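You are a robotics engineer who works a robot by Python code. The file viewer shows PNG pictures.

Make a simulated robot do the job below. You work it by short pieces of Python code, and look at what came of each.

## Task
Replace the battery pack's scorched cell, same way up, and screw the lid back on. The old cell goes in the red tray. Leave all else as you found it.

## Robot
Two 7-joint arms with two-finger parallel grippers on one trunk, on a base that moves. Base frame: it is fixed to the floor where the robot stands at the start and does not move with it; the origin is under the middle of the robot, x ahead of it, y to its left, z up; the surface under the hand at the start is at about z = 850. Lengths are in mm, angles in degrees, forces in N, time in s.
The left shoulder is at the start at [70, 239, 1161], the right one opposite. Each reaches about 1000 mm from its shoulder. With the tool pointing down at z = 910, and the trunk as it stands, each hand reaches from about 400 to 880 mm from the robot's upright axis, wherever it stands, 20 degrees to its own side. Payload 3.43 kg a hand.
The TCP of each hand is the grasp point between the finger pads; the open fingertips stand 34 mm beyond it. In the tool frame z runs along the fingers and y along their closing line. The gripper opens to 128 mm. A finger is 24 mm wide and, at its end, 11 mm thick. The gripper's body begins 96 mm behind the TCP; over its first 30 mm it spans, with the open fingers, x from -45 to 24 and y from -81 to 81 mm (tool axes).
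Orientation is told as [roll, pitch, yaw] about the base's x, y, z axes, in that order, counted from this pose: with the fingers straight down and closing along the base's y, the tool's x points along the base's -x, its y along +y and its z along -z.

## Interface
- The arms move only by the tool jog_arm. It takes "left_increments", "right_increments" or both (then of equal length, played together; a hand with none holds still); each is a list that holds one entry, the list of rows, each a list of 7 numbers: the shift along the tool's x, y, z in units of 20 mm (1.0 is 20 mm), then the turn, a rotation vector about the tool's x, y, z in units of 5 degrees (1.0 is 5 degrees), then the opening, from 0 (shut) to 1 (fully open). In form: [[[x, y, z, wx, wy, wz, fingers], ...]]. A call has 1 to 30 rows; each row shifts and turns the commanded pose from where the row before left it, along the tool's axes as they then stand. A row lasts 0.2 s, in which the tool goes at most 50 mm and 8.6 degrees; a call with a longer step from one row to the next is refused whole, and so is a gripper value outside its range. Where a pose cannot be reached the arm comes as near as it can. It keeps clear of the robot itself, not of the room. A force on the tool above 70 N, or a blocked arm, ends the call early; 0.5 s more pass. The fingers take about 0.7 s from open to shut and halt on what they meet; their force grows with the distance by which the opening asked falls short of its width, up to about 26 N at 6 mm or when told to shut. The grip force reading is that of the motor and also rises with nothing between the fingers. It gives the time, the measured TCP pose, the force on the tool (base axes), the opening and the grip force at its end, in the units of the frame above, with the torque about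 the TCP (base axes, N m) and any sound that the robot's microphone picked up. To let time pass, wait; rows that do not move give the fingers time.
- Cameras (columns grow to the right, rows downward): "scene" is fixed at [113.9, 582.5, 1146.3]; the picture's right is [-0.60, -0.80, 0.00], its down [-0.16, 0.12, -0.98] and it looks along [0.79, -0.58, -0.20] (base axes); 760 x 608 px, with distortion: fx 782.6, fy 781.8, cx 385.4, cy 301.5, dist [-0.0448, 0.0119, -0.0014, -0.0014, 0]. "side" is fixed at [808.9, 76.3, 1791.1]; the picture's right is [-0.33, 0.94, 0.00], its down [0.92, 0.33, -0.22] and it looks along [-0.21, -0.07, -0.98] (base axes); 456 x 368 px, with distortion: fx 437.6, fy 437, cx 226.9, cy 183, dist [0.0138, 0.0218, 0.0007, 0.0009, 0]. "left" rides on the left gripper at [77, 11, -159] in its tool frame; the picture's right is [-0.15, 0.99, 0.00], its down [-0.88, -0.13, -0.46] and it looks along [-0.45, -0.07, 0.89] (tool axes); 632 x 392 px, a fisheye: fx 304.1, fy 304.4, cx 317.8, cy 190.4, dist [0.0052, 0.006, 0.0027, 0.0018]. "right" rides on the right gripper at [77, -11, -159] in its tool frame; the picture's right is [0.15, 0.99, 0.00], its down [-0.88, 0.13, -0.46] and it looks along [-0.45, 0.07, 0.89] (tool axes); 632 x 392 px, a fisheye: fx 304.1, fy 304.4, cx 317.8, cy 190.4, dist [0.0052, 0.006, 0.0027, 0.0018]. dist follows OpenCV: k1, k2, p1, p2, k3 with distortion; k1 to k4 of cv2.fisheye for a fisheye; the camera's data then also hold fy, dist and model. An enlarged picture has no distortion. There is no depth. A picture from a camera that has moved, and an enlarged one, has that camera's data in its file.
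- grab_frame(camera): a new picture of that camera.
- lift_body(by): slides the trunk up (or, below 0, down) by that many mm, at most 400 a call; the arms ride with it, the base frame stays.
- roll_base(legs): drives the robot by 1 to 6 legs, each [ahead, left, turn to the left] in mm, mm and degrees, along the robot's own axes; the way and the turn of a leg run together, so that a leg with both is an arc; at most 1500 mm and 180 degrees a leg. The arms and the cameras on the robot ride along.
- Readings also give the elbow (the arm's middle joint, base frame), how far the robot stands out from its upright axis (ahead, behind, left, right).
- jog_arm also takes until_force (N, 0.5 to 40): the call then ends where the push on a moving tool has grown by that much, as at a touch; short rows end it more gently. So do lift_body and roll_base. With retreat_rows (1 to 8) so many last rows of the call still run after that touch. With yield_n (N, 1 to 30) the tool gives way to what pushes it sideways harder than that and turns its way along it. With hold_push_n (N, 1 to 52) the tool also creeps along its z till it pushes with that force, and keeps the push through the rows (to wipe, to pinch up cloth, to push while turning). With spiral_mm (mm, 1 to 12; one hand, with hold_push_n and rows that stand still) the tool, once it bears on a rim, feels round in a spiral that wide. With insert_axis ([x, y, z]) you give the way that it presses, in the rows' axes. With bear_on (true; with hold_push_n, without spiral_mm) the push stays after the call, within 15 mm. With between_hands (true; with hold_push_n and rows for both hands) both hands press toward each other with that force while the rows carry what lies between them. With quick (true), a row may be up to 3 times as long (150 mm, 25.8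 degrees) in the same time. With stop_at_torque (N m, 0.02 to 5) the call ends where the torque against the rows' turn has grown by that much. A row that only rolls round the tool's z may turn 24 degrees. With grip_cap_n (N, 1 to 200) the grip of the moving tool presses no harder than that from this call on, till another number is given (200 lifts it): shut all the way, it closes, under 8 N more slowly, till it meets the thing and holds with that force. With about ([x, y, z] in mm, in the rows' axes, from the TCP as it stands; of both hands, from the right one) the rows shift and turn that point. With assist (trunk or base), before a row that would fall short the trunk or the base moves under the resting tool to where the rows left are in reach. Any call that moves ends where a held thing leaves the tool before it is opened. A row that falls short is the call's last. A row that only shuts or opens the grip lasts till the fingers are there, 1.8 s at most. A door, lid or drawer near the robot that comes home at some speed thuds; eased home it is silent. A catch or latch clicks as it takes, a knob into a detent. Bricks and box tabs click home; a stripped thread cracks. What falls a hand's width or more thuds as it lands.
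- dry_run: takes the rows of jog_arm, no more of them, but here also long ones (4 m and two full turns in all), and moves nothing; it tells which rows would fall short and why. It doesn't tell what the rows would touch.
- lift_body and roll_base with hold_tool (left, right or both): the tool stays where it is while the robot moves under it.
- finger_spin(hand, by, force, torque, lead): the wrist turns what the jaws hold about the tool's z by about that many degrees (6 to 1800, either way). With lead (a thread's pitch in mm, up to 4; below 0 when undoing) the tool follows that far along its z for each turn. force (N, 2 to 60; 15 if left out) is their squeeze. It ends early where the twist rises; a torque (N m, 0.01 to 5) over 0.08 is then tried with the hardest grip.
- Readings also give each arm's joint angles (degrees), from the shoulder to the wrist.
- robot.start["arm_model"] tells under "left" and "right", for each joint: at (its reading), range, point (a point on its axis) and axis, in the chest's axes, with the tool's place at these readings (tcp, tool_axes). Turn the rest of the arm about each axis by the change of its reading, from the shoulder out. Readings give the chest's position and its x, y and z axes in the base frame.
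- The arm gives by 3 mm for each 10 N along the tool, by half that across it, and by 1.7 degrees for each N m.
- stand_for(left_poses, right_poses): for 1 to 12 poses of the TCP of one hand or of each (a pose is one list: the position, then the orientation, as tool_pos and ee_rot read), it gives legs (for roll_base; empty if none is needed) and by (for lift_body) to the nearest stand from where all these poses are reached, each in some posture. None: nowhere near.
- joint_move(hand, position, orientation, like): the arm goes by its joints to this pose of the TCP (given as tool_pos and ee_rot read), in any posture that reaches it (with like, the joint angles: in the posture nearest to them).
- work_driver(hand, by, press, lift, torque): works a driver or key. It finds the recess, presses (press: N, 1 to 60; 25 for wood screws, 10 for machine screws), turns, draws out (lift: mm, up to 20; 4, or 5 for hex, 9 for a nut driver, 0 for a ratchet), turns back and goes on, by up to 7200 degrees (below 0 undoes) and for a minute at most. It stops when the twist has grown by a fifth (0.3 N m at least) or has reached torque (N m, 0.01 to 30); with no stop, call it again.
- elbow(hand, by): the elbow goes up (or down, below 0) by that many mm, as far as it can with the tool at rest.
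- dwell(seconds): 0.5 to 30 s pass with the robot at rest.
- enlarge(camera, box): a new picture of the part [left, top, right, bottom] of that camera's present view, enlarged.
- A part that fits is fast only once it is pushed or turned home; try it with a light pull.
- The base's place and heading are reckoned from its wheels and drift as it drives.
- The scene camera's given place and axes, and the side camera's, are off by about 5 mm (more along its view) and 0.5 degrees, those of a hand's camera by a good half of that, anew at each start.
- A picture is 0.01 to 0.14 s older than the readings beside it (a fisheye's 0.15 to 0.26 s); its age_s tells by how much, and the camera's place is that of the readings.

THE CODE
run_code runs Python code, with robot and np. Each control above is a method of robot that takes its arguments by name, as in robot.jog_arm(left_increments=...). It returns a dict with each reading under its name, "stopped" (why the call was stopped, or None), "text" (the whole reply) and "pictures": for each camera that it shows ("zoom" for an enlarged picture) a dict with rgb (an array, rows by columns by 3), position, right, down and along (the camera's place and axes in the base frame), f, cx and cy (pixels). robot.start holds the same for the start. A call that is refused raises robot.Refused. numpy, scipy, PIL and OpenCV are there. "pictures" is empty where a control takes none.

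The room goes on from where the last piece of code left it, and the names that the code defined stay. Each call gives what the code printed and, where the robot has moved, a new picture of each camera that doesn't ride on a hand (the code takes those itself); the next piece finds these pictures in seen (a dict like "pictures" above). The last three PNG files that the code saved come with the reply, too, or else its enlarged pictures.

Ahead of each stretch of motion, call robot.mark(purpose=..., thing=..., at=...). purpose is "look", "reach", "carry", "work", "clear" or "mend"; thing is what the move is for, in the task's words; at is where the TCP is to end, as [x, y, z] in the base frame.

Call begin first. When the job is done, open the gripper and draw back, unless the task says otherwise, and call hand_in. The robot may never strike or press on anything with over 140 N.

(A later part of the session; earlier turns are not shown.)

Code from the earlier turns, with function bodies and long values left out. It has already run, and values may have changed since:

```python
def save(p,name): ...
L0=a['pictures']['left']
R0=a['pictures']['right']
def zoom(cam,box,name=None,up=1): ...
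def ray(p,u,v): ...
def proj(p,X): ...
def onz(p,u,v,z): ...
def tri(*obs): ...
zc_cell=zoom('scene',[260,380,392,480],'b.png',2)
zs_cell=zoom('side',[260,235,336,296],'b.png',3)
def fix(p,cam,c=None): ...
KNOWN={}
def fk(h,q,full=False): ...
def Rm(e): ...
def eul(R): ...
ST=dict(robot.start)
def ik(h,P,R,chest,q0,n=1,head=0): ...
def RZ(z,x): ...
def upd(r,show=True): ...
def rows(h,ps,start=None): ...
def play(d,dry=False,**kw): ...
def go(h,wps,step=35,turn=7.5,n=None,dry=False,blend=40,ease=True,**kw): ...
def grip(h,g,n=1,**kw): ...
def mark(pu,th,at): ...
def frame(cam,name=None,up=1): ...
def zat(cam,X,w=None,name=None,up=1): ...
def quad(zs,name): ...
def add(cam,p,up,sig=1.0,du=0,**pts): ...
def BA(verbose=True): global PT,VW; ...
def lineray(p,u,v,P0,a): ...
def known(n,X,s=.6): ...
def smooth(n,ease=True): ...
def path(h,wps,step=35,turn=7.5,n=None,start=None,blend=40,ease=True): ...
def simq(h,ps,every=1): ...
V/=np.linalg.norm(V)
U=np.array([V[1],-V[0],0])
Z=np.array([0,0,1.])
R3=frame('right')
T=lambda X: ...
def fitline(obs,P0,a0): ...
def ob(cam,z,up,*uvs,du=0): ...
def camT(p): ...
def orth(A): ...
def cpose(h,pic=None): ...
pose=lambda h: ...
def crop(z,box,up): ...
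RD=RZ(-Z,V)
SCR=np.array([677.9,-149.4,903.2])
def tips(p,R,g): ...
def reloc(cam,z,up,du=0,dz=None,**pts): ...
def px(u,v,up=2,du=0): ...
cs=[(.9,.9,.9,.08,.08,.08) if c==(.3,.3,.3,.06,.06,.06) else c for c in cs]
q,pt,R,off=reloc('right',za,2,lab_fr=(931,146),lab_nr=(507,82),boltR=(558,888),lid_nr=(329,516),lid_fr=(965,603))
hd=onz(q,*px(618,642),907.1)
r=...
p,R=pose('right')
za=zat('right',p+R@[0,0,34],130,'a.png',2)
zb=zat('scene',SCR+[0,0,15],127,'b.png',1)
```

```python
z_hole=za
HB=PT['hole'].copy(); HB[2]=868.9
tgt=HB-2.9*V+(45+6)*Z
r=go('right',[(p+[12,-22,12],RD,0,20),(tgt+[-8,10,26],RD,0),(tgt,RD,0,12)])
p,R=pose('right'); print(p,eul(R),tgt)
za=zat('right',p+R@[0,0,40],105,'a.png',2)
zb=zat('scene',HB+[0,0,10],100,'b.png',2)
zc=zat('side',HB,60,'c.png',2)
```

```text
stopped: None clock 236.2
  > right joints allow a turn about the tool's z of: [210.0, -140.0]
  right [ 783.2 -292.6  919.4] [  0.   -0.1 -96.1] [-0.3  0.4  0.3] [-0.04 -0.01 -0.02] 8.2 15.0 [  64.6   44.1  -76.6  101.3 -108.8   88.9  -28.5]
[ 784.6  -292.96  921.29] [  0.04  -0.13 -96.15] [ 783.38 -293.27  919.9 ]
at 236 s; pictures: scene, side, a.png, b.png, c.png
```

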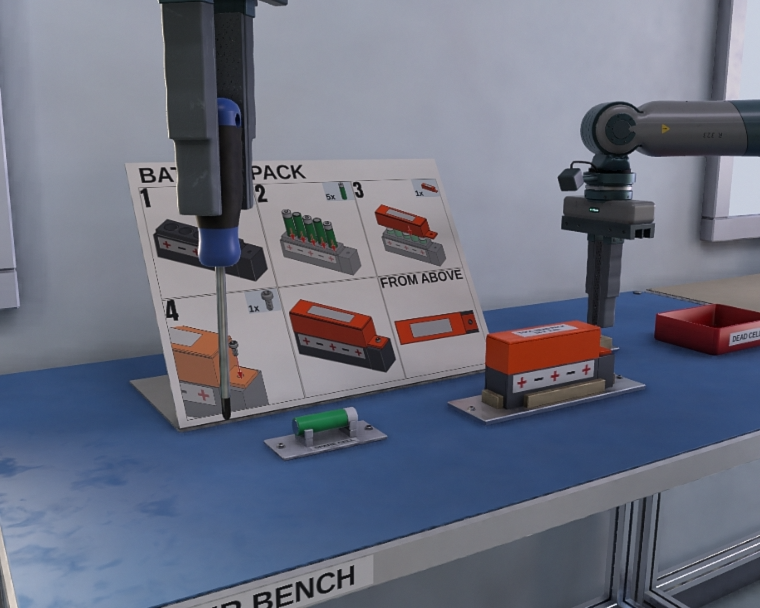

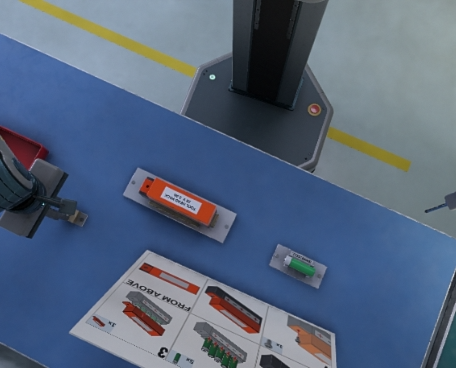

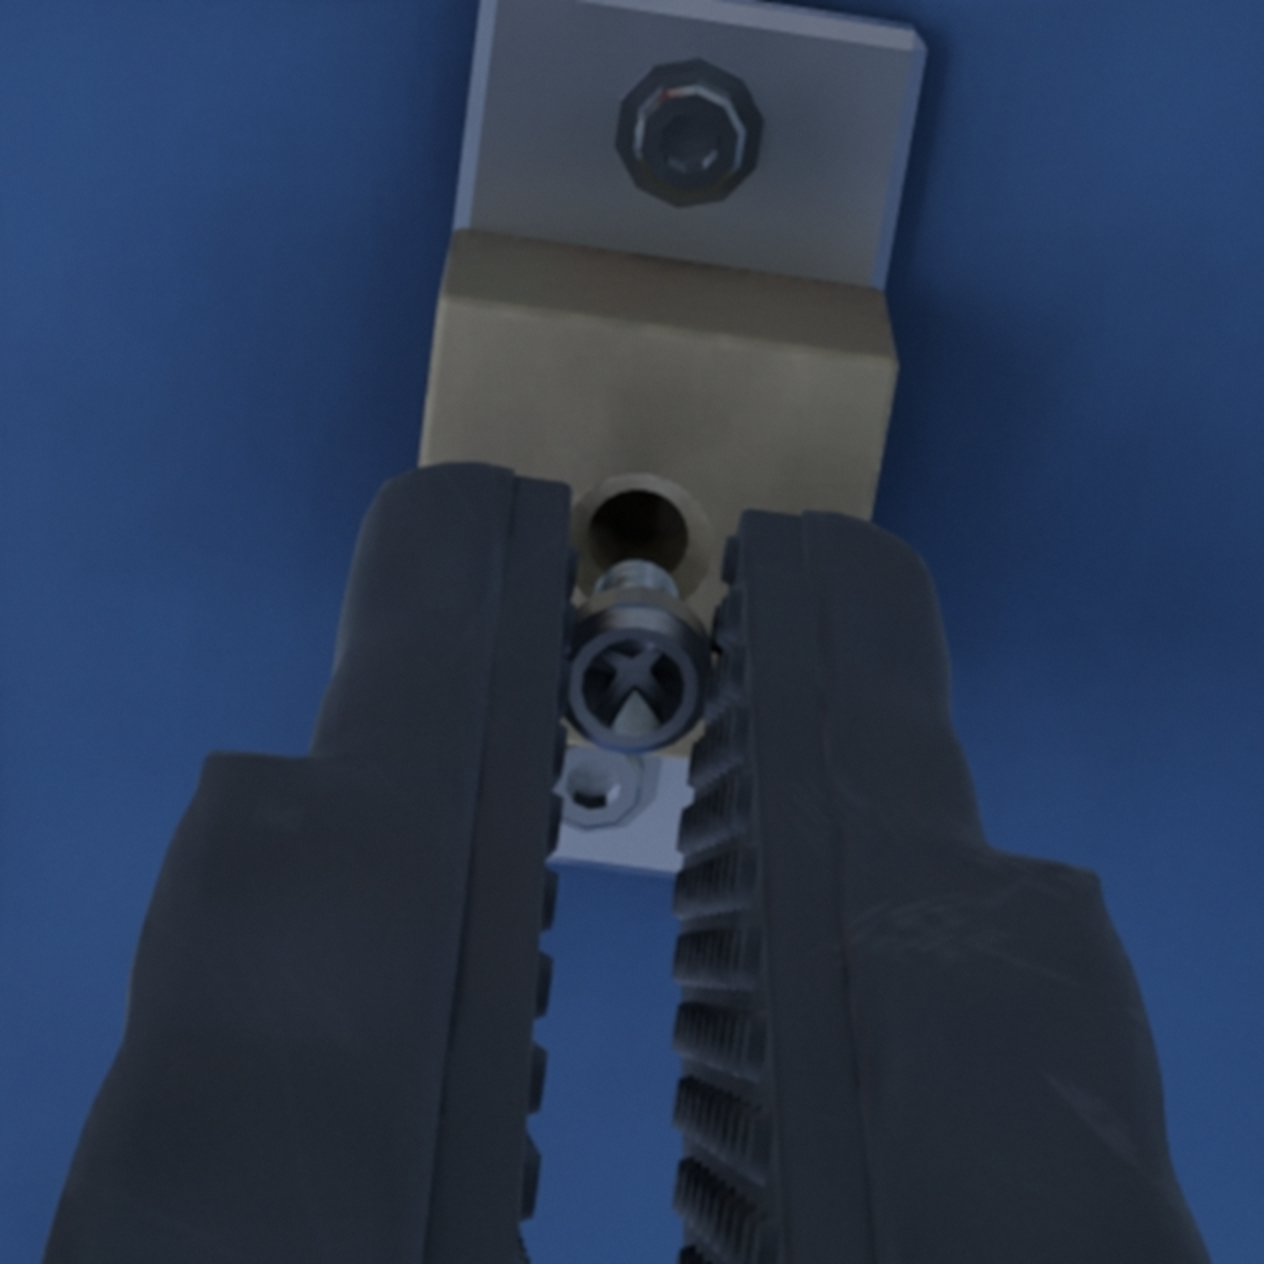

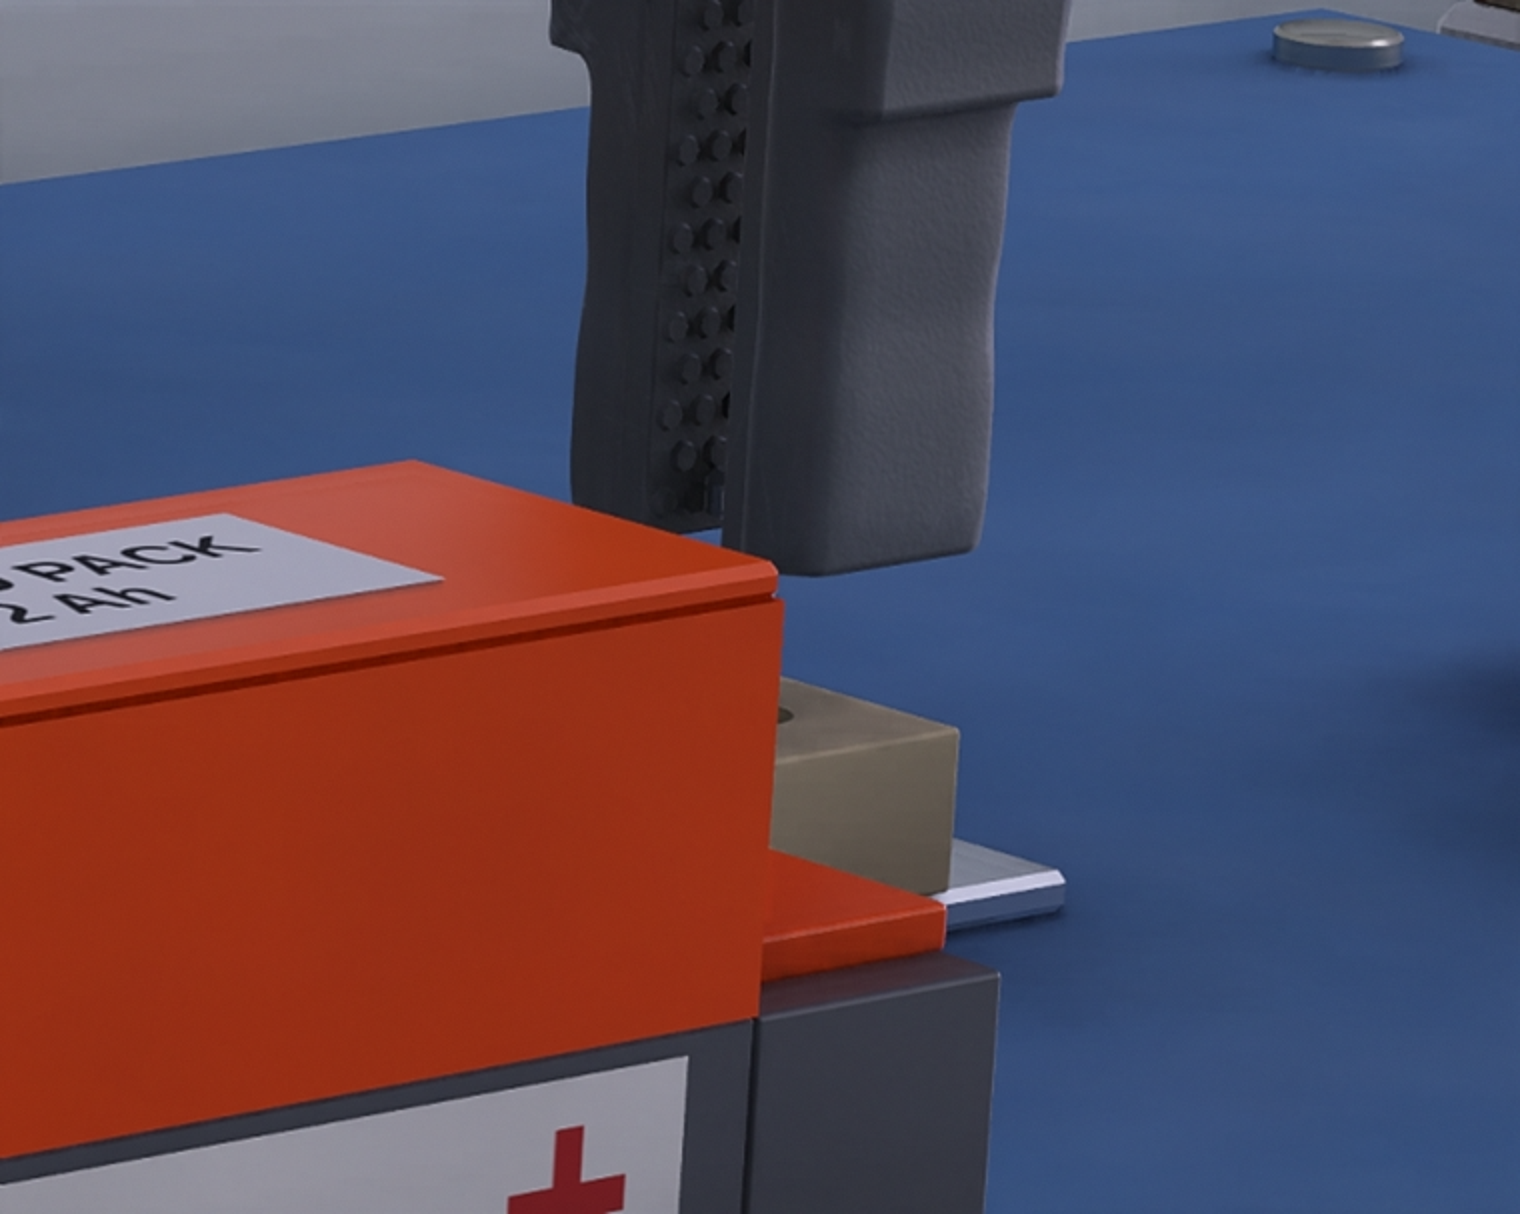

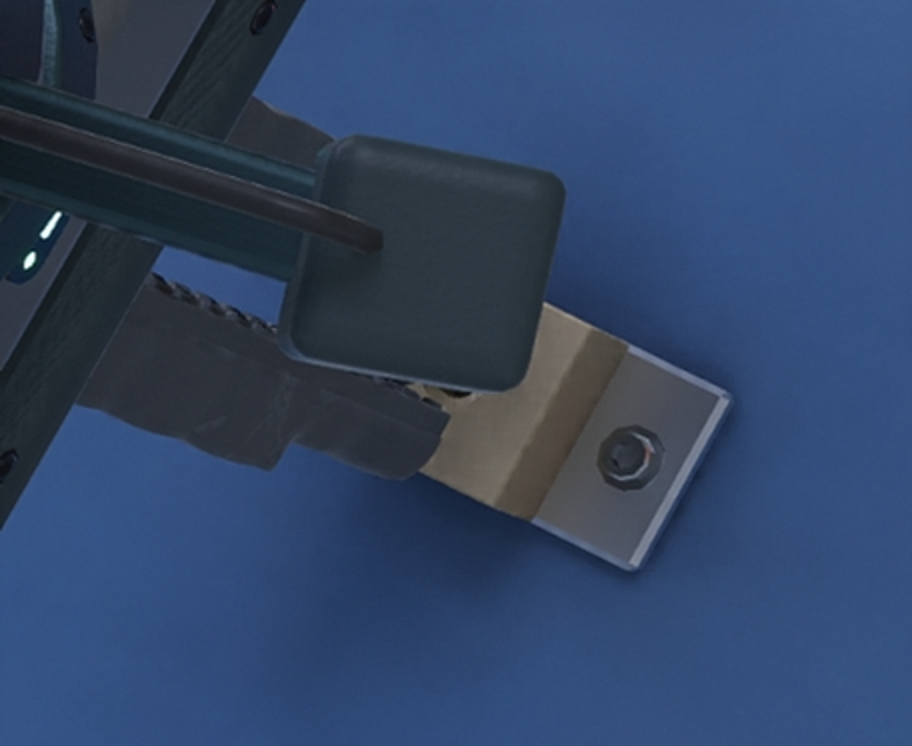

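```python
def intool(cam,z,u,v,zt):
    p,R=cpose(cam,z); o,d=ray(fix(z,cam),u,v); o=R.T@(o-p); d=R.T@d; return o+d*(zt-o[2])/d[2]
hh=intool('right',za,*px(633,692),29.3); tt=intool('right',za,*px(636,600),44); ho=intool('right',za,*px(638,543),51.3)
print(hh,tt,ho)
print(proj(fix(zb,'scene'),np.array([p+R@[-11.7,-14.5,34],PT['blk_nr']]))*2+.5)
d=ho-tt; d[2]=0
z_blk=za
if np.linalg.norm(d)<2.5:
    r=go('right',[(p+R@d-4*Z,RD,0),(p+R@d-15.5*Z,RD,0)],step=3,until_force=3)
    p,R=pose('right'); print(p,eul(R))
    za=zat('right',p+R@[0,0,40],105,'a.png',1)
    zb=zat('scene',HB+[0,0,10],100,'b.png',1)
```

```text
[ 1.75 -0.07 29.3 ] [ 1.78  0.   44.  ] [ 2.79 -0.06 51.3 ]
[[973.16 537.59]
 [957.   731.38]]
stopped: None clock 238.4
  > right joints allow a turn about the tool's z of: [220.0, -140.0]
  right [ 784.9 -291.6  904.7] [  0.1  -0.1 -96.1] [-0.4 -0.7 -0.4] [-0.03  0.    0.01] 8.2 15.4 [  63.4   43.6  -77.1  100.2 -110.    87.6  -28.9]
[ 784.19 -291.09  904.69] [ -0.05  -0.15 -96.2 ]
at 238 s; pictures: scene, side, a.png, b.png
```

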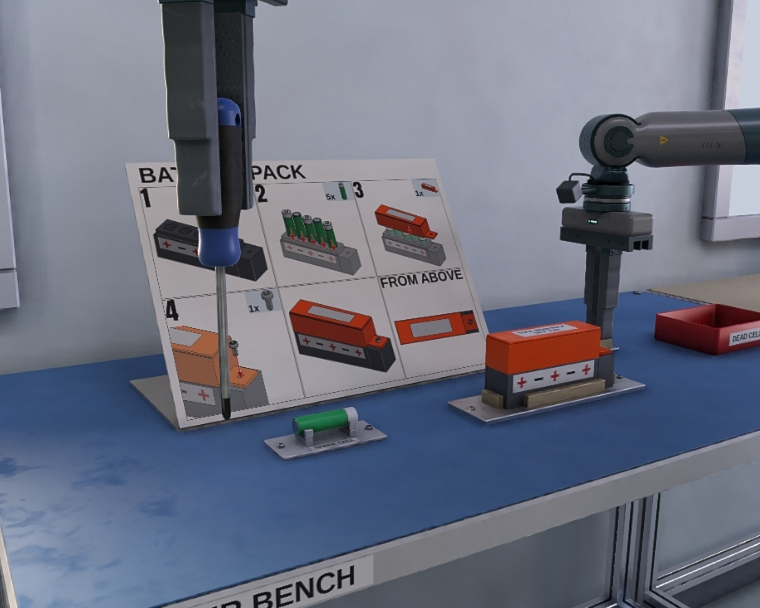

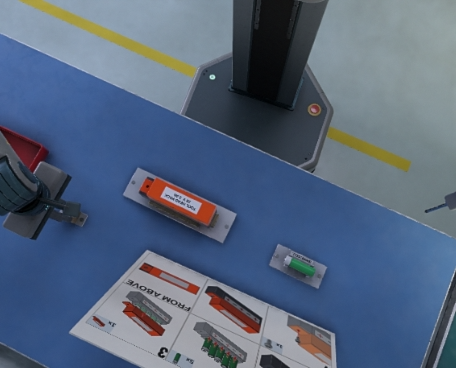

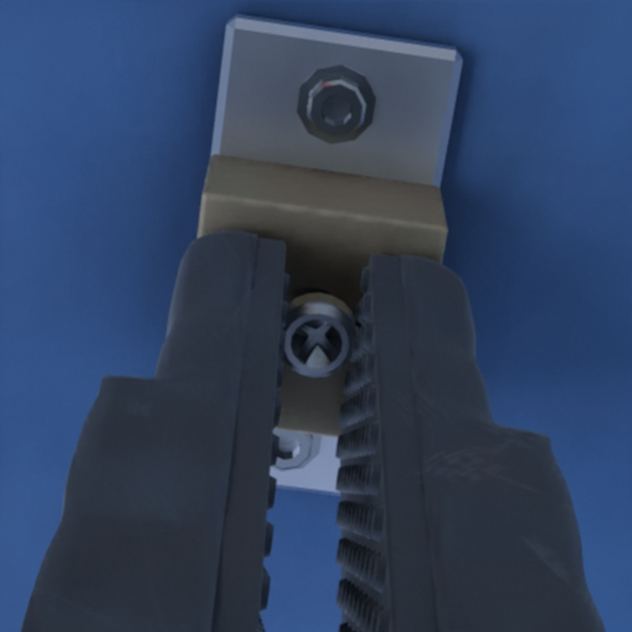

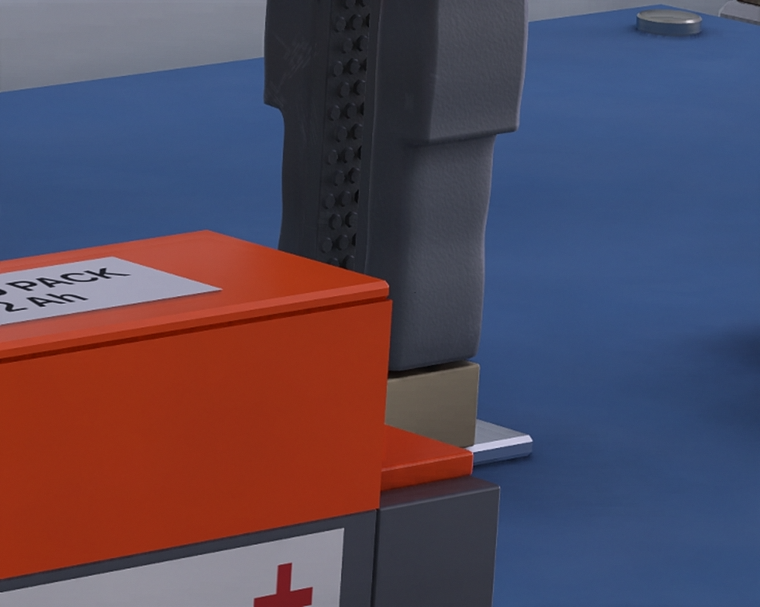

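```python
P_blk=p.copy()
mark('clear','lid screw',p+30*Z)
r=grip('right',20)
LIDC=np.mean([PT[k] for k in('lab_nr','lab_fr','lab_nl','lab_fl')],0); print(LIDC,np.mean([PT[k] for k in('lid_nr','lid_fr','lid_nl','lid_fl')],0))
Plid=np.r_[LIDC[:2],945]-5*V
mark('reach','lid',Plid)
p,R=pose('right')
r=go('right',[(p+45*Z,RD,24,20),(Plid+[25,-55,62],RD,62),(Plid+32*Z,RD,62,20)])
p,R=pose('right'); print(p,eul(R),Plid)
za=zoom('right',[150,0,490,290],'a.png',2)
zb=zat('side',HB,60,'b.png',1)
print(proj(fix(za,'right'),np.array([PT[k] for k in('lab_fr','lab_nr','lab_fl','lab_nl','boltR','boltL')]))*2+.5)
```

```text
stopped: None clock 238.9
  > left_mean force: [0.18, 0.0, -0.95]
  > right_mean force: [-0.31, -0.21, -0.09]
  > right joints allow a turn about the tool's z of: [220.0, -140.0]
  right [ 785.2 -291.6  904.8] [  0.   -0.2 -96.1] [0.3 0.4 0.2] [0.   0.01 0.03] 20.3 0.1 [  63.5   43.5  -77.1  100.1 -109.9   87.6  -29. ]
[686.5  -67.94 931.67] [686.49 -67.86 930.89]
stopped: None clock 242.3
  > right joints allow a turn about the tool's z of: [170.0, -180.0]
  right [685.4 -74.1 978.3] [  0.2   0.3 -96.1] [ 0.2  0.3 -0.3] [-0.02 -0.01 -0.01] 60.1 0.1 [  68.4   22.1  -78.9  114.6 -107.6  100.     5.1]
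[685.97 -73.72 977.74] [  0.21   0.23 -96.16] [685.97 -72.91 945.  ]
[[640.3  849.48]
 [551.16 838.02]
 [694.78 542.75]
 [589.21 525.96]
 [570.83 946.88]
 [670.51 261.28]]
at 242 s; pictures: scene, side, a.png, b.png
```

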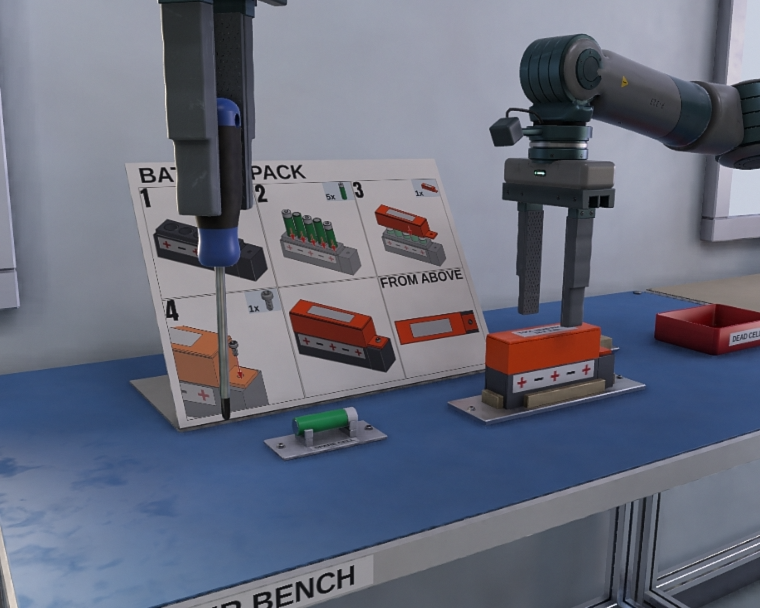

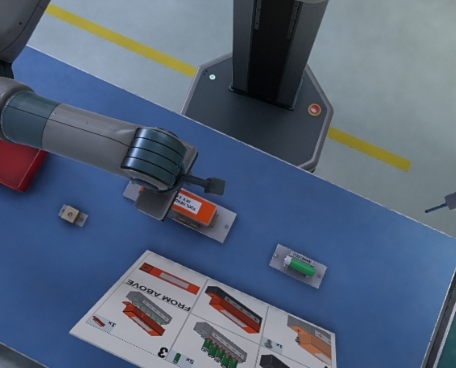

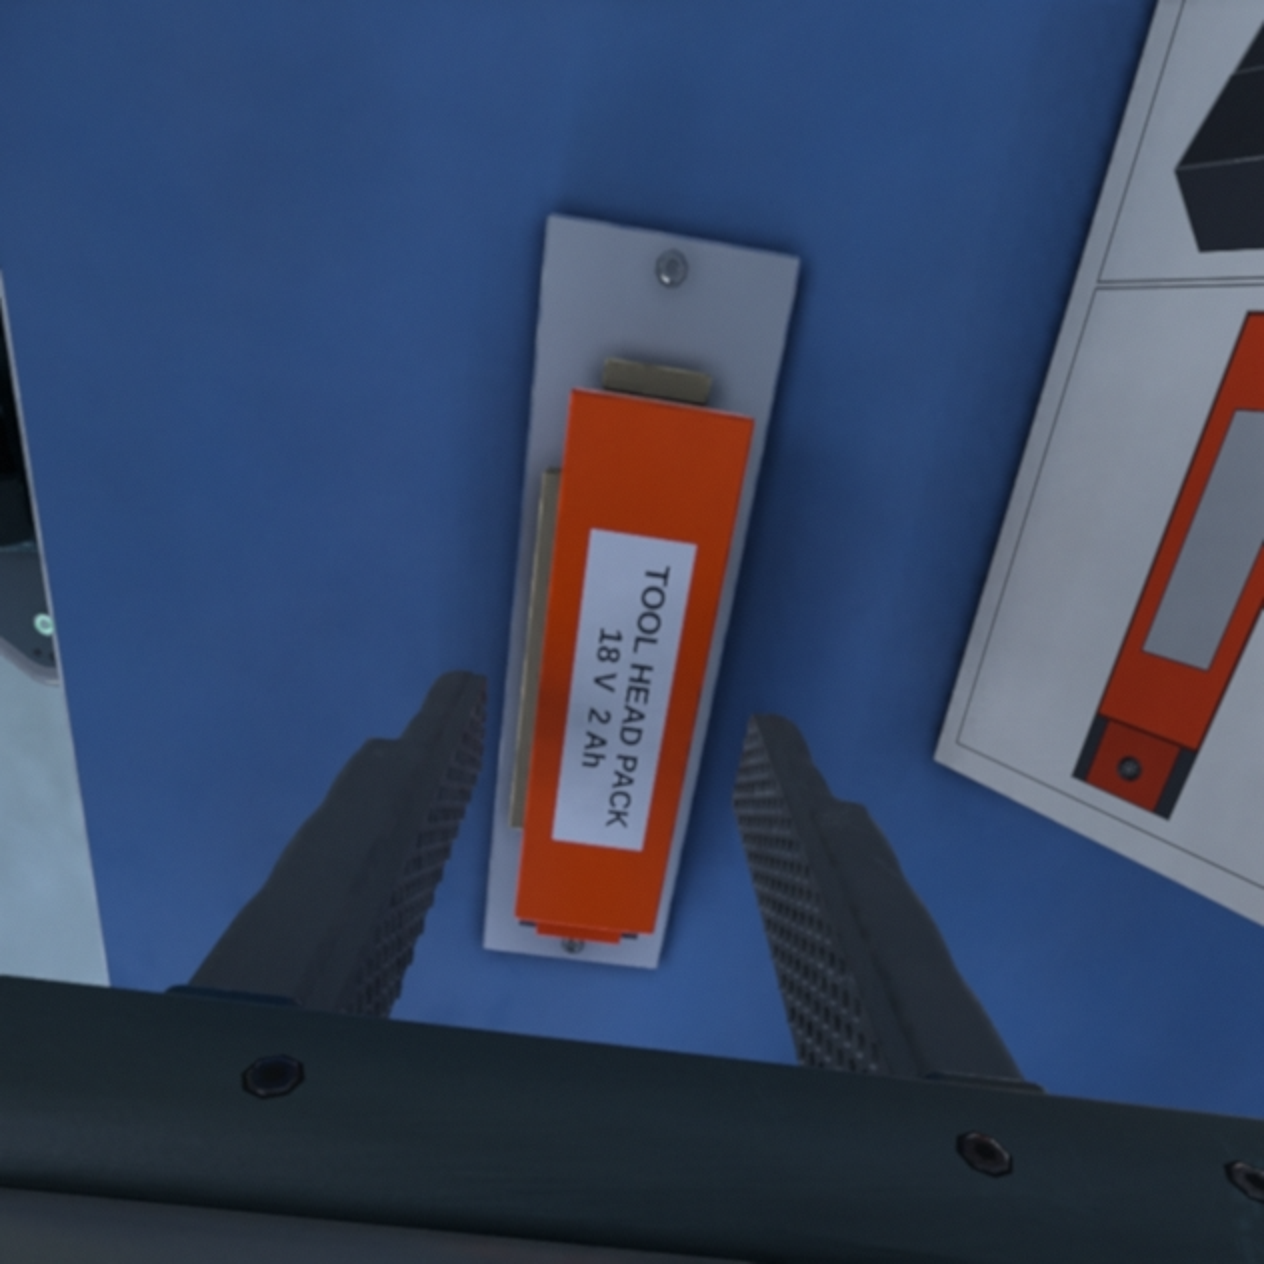

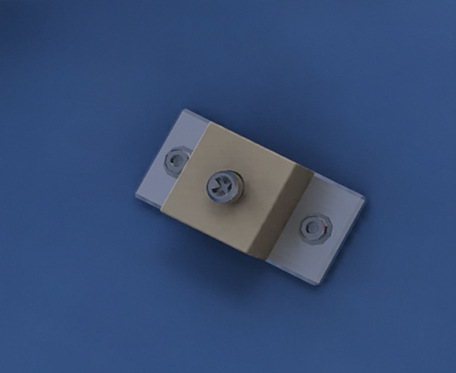

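```python
r=go('right',[(Plid+[.3,-.5,0],RD,56)],step=12)
r=grip('right',0,grip_cap_n=16)
Plid_m,Rlid_m=pose('right'); print(Plid_m,eul(Rlid_m)); Plid_r=np.array(ST['right_tool_pos'])
z_lid0=zoom('right',[150,0,490,290]); z_lid0s=zoom('scene',[440,260,660,436])
if 37<r['right_grip_width']<43:
    PlidT=LIDC-65*U-235*V; PlidT[2]=Plid_m[2]-(895.4-849.5)
    mark('carry','lid',PlidT)
    r=go('right',[(Plid_m+48*Z,Rlid_m,0)],step=6,until_force=2.5)
zb=zoom('scene',[440,260,660,436],'b.png',1)
```

```text
stopped: None clock 243.8
  > right joints allow a turn about the tool's z of: [170.0, -180.0]
  right [686.2 -72.8 945.2] [ -0.1   0.1 -96.2] [ 0.1 -0.2  0.6] [0.01 0.01 0.03] 57.4 0.0 [  65.9   22.1  -80.9  112.6 -110.8   97.8    3.5]
stopped: None clock 244.7
  > left_mean force: [-0.41, -0.26, -0.7]
  > right_mean force: [0.04, 0.09, 0.04]
  > right joints allow a turn about the tool's z of: [170.0, -180.0]
  right [685.7 -72.8 945.2] [ -0.2   0.  -96.2] [-0.7 -1.5 -0.2] [0.05 0.03 0.01] 39.8 15.0 [  66.    22.   -80.9  112.6 -110.7   97.9    3.6]
[685.97 -72.23 945.71] [ -0.22  -0.04 -96.17]
stopped: None clock 247.4
  > right joints allow a turn about the tool's z of: [170.0, -180.0]
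  right [687.5 -72.2 993.4] [ -0.2   0.  -96. ] [ 0.8 -0.1 -1. ] [-0.02  0.   -0.02] 39.6 15.1 [  72.4   22.3  -81.4  114.6 -104.1   98.1    6.3]
at 247 s; pictures: scene, side, b.png
```

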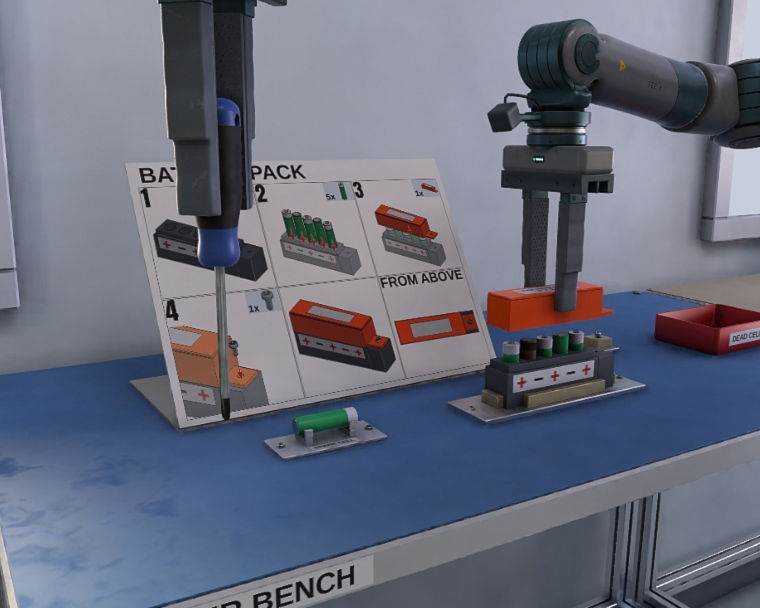

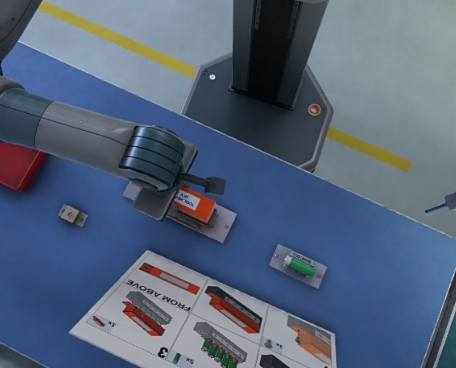

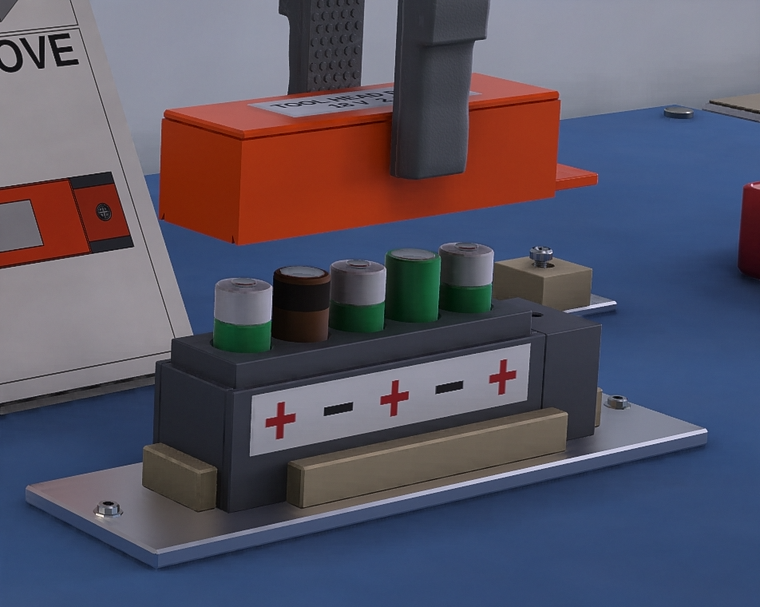

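```python
p,R=pose('right')
r=go('right',[(np.r_[(PlidT+45*V)[:2],985],RD,0),(PlidT+7*Z,RD,0,22)],blend=45)
p,R=pose('right'); print(p)
r=go('right',[(np.r_[PlidT[:2],PlidT[2]-3],RD,0)],step=2,ease=False,until_force=2.5)
p,R=pose('right'); print(p,PlidT)
zc1=zat('scene',LIDC+[0,10,-15],127,'a.png',2)
zs1=zat('side',LIDC+[0,-10,-15],90,'b.png',3)
zb=zat('scene',PlidT,200,'c.png',1)
```

```text
stopped: None clock 250.3
  > right joints allow a turn about the tool's z of: [190.0, -170.0]
  right [ 597.2 -295.7  905.1] [ -0.3   0.  -96. ] [ 0.7  0.5 -0.2] [ 0.03  0.02 -0.01] 39.6 14.3 [  59.5   56.4  -85.2  133.2 -116.2   86.4   -6.9]
[ 597.41 -295.13  906.41]
stopped: stopped in row 5 (right hand): the force on the tool changed by as much as was asked; the commanded pose now lies on the row's line, as far along as the tool got clock 251.9
  > right joints allow a turn about the tool's z of: [190.0, -170.0]
  > stopped in row 5 (right hand): the force on the tool changed by as much as was asked; the commanded pose now lies on the row's line, as far along as the tool got
  right [ 595.7 -294.8  899.1] [  0.4   0.2 -96.2] [ 0.1  0.5 -0.8] [-0.02  0.01  0.  ] 39.6 14.8 [  58.7   56.4  -85.4  133.2 -117.8   86.    -6.7]
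[ 596.97 -295.84  900.1 ] [ 596.7  -294.63  899.81]
at 252 s; pictures: scene, side, a.png, b.png, c.png
```

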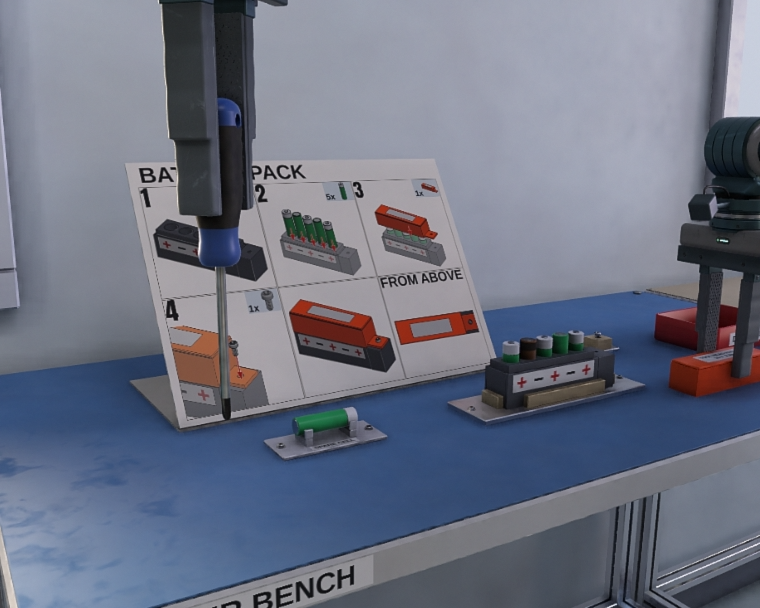

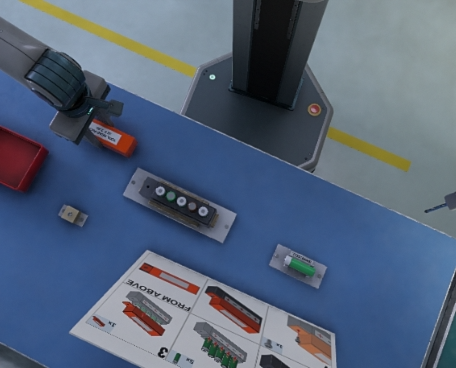

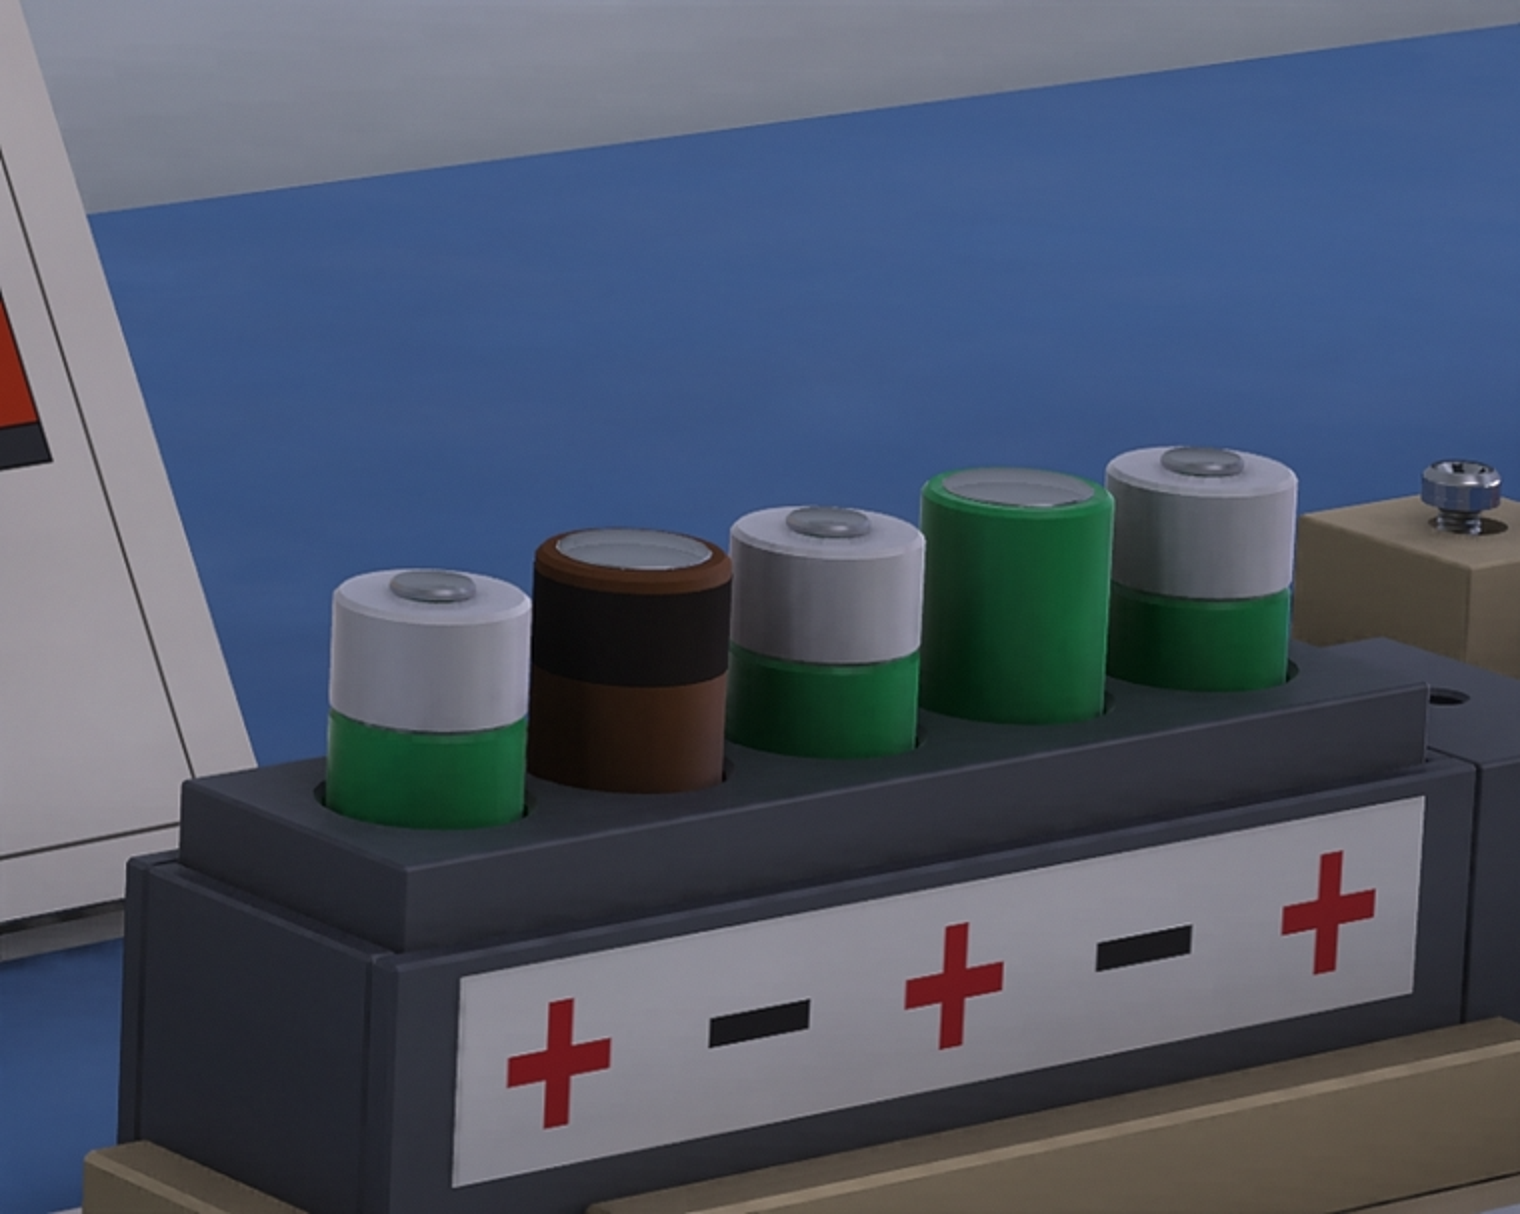

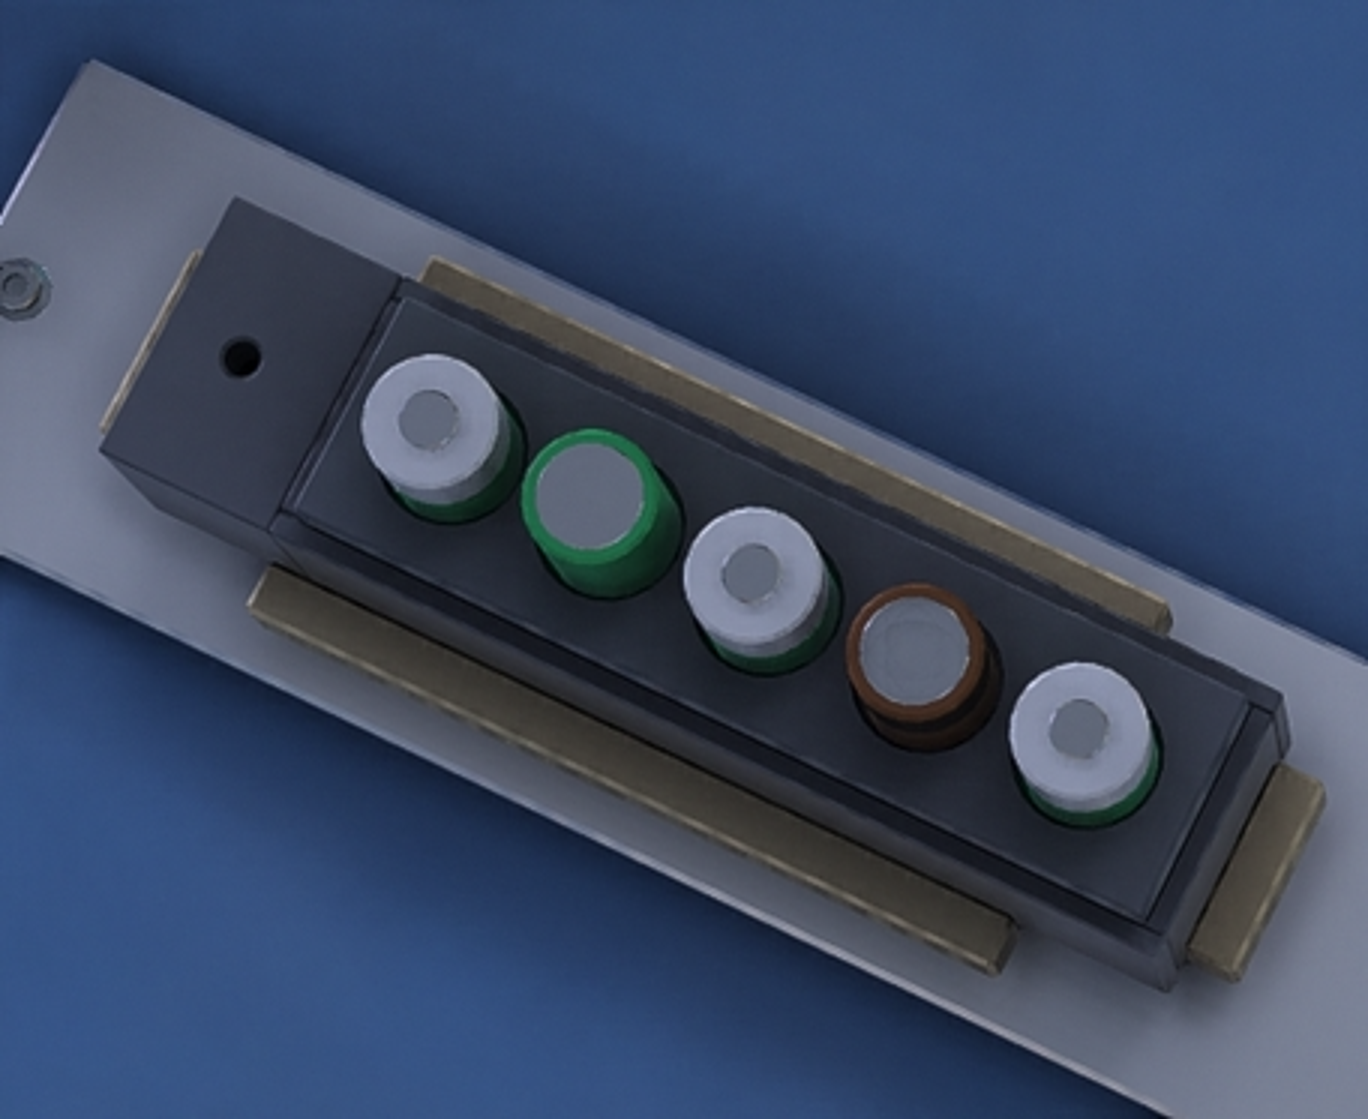

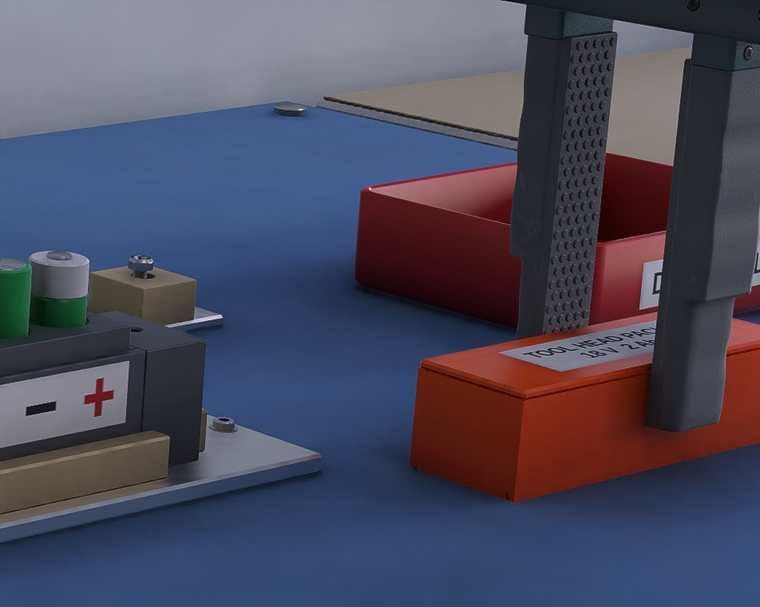

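```python
PlidT_m,RlidT_m=pose('right')
def T2(n,a,b,za=None,zb=None):
    X,e=tri(*(ob('scene',za or zc1,2,a)+ob('side',zb or zs1,3,b))); PT[n]=X; print(n,X,e,'uv',np.array([(X-LIDC)@U,(X-LIDC)@V]))
    add('scene',za or zc1,2,1,**{n:a}); add('side',zb or zs1,3,.7,**{n:b})
T2('c1',(433,583),(1078,728)); T2('c2',(634,548),(915,651)); T2('c3',(829,519),(751,573)); T2('c4',(1019,486),(590,496)); T2('c5',(1203,459),(429,419))
T2('sp_nl',(407,869),(1249,700)); T2('sp_fl',(185,782),(1145,919)); T2('sp_nr',(1428,683),(398,296)); T2('thr',(1441,696),(240,358))
print('cradle')
CC=(PT['cb_R']+PT['cb_L'])/2; print(CC,PT['cb_L']-PT['cb_R'],np.degrees(np.arctan2(*(PT['cp_nl']+PT['cp_fl']-PT['cp_nr']-PT['cp_fr'])[:2])))
def uvz(X,O): return np.array([(X-O)@U,(X-O)@V,X[2]])
def onplane(p,u,v,P0,n):
    o,d=ray(p,u,v); return o+d*((P0-o)@n)/(d@n)
qc=fix(zc_cell,'scene'); qs=fix(zs_cell,'side')
print('plus',uvz(PT['cell_p'],CC),'minus',uvz(onplane(qc,*px(408,571),CC,U),CC))
for uv in[(533,798),(610,781),(1040,692),(1116,676)]: print('post foot',uvz(onz(qc,*px(*uv),852.7),CC))
for uv in[(531,617),(607,602),(1043,513),(1114,499)]: print('post top',uvz(onplane(qc,*px(*uv),CC-13.5*U,U),CC))
for uv in[(585,421),(520,566),(994,615),(930,762)]: print('cell side',uvz(onz(qs,*px(*uv,3),870),CC))
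```

```text
c1 [691.58 -20.01 923.86] [0.21 0.21] uv [-0.08 48.2 ]
c2 [689.03 -43.9  924.13] [0.07 0.07] uv [-0.06 24.18]
c3 [686.46 -68.01 923.9 ] [0.13 0.13] uv [-0.04 -0.07]
c4 [683.83 -91.84 924.18] [0.05 0.05] uv [ -0.1  -24.05]
c5 [ 681.22 -115.81  923.94] [0.12 0.12] uv [ -0.12 -48.16]
sp_nl [677.16  -2.39 902.72] [0.35 0.35] uv [-16.31  64.18]
sp_fl [709.57  -5.58 902.73] [0.52 0.52] uv [16.25 64.48]
sp_nr [ 663.79 -130.64  902.8 ] [0.39 0.39] uv [-15.87 -64.77]
thr [ 677.64 -150.07  895.09] [0. 0.] uv [ -0.01 -82.61]
cradle
[725.11 200.19 855.87] [10.14 95.87 -0.02] 6.065510041250259
plus [  0.73 -32.38 870.39] minus [  0.    32.78 870.16]
post foot [-11.15  26.73 852.7 ]
post foot [-10.99  19.58 852.7 ]
post foot [-11.27 -21.04 852.7 ]
post foot [-11.26 -28.47 852.7 ]
post top [-13.5   27.71 869.7 ]
post top [-13.5   20.79 869.69]
post top [-13.5  -20.21 869.88]
post top [-13.5  -27.1  869.87]
cell side [ -8.66 -18.99 870.  ]
cell side [  9.54 -19.1  870.  ]
cell side [ -8.78  31.84 870.  ]
cell side [  9.47  31.73 870.  ]
at 252 s; pictures: none, as the robot has not moved
```

```python
C2=PT['c2'].copy()
Pc=np.r_[C2[:2],907+34]
mark('clear','lid',PlidT_m+45*Z)
r=grip('right',56)
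mark('reach','scorched cell',Pc)
p,R=pose('right')
r=go('right',[(p+72*Z,RD,56,25),(Pc+52*Z-20*V,RD,36),(Pc+28*Z,RD,34,18)],blend=40)
p,R=pose('right'); print(p,eul(R),Pc)
za=zat('right',C2,220,'a.png',2)
print(proj(fix(za,'right'),np.array([PT[k] for k in('c1','c2','c3','c4','c5','boltL')]))*2+.5)
L4=frame('left','b.png',2)
print(proj(fix(R3,'right'),[114,582,1146]))
```

```text
stopped: None clock 252.7
  > left_mean force: [0.01, 0.19, -0.75]
  > right_mean force: [-0.2, 0.03, -0.25]
  > right joints allow a turn about the tool's z of: [190.0, -170.0]
  right [ 596.5 -293.9  899.9] [  0.4   0.2 -96.2] [0.6 0.4 0. ] [0.03 0.   0.  ] 55.7 0.1 [  58.7   56.2  -85.4  133.1 -117.7   86.    -6.7]
stopped: None clock 255.8
  > right joints allow a turn about the tool's z of: [170.0, -180.0]
  right [689.3 -44.1 969.2] [ -0.2   0.2 -95.9] [-0.1  0.5  0. ] [-0.02  0.02  0.  ] 35.8 0.1 [  70.3   18.5  -82.5  111.1 -107.1   97.2    6.1]
[687.69 -44.63 968.42] [ -0.26   0.1  -95.98] [689.03 -43.9  941.  ]
[[ 656.98  496.23]
 [ 629.82  666.87]
 [ 605.11  821.21]
 [ 582.34  961.14]
 [ 561.78 1087.76]
 [ 705.49   55.28]]
[504.26 135.03]
at 256 s; pictures: scene, side, a.png, b.png
```

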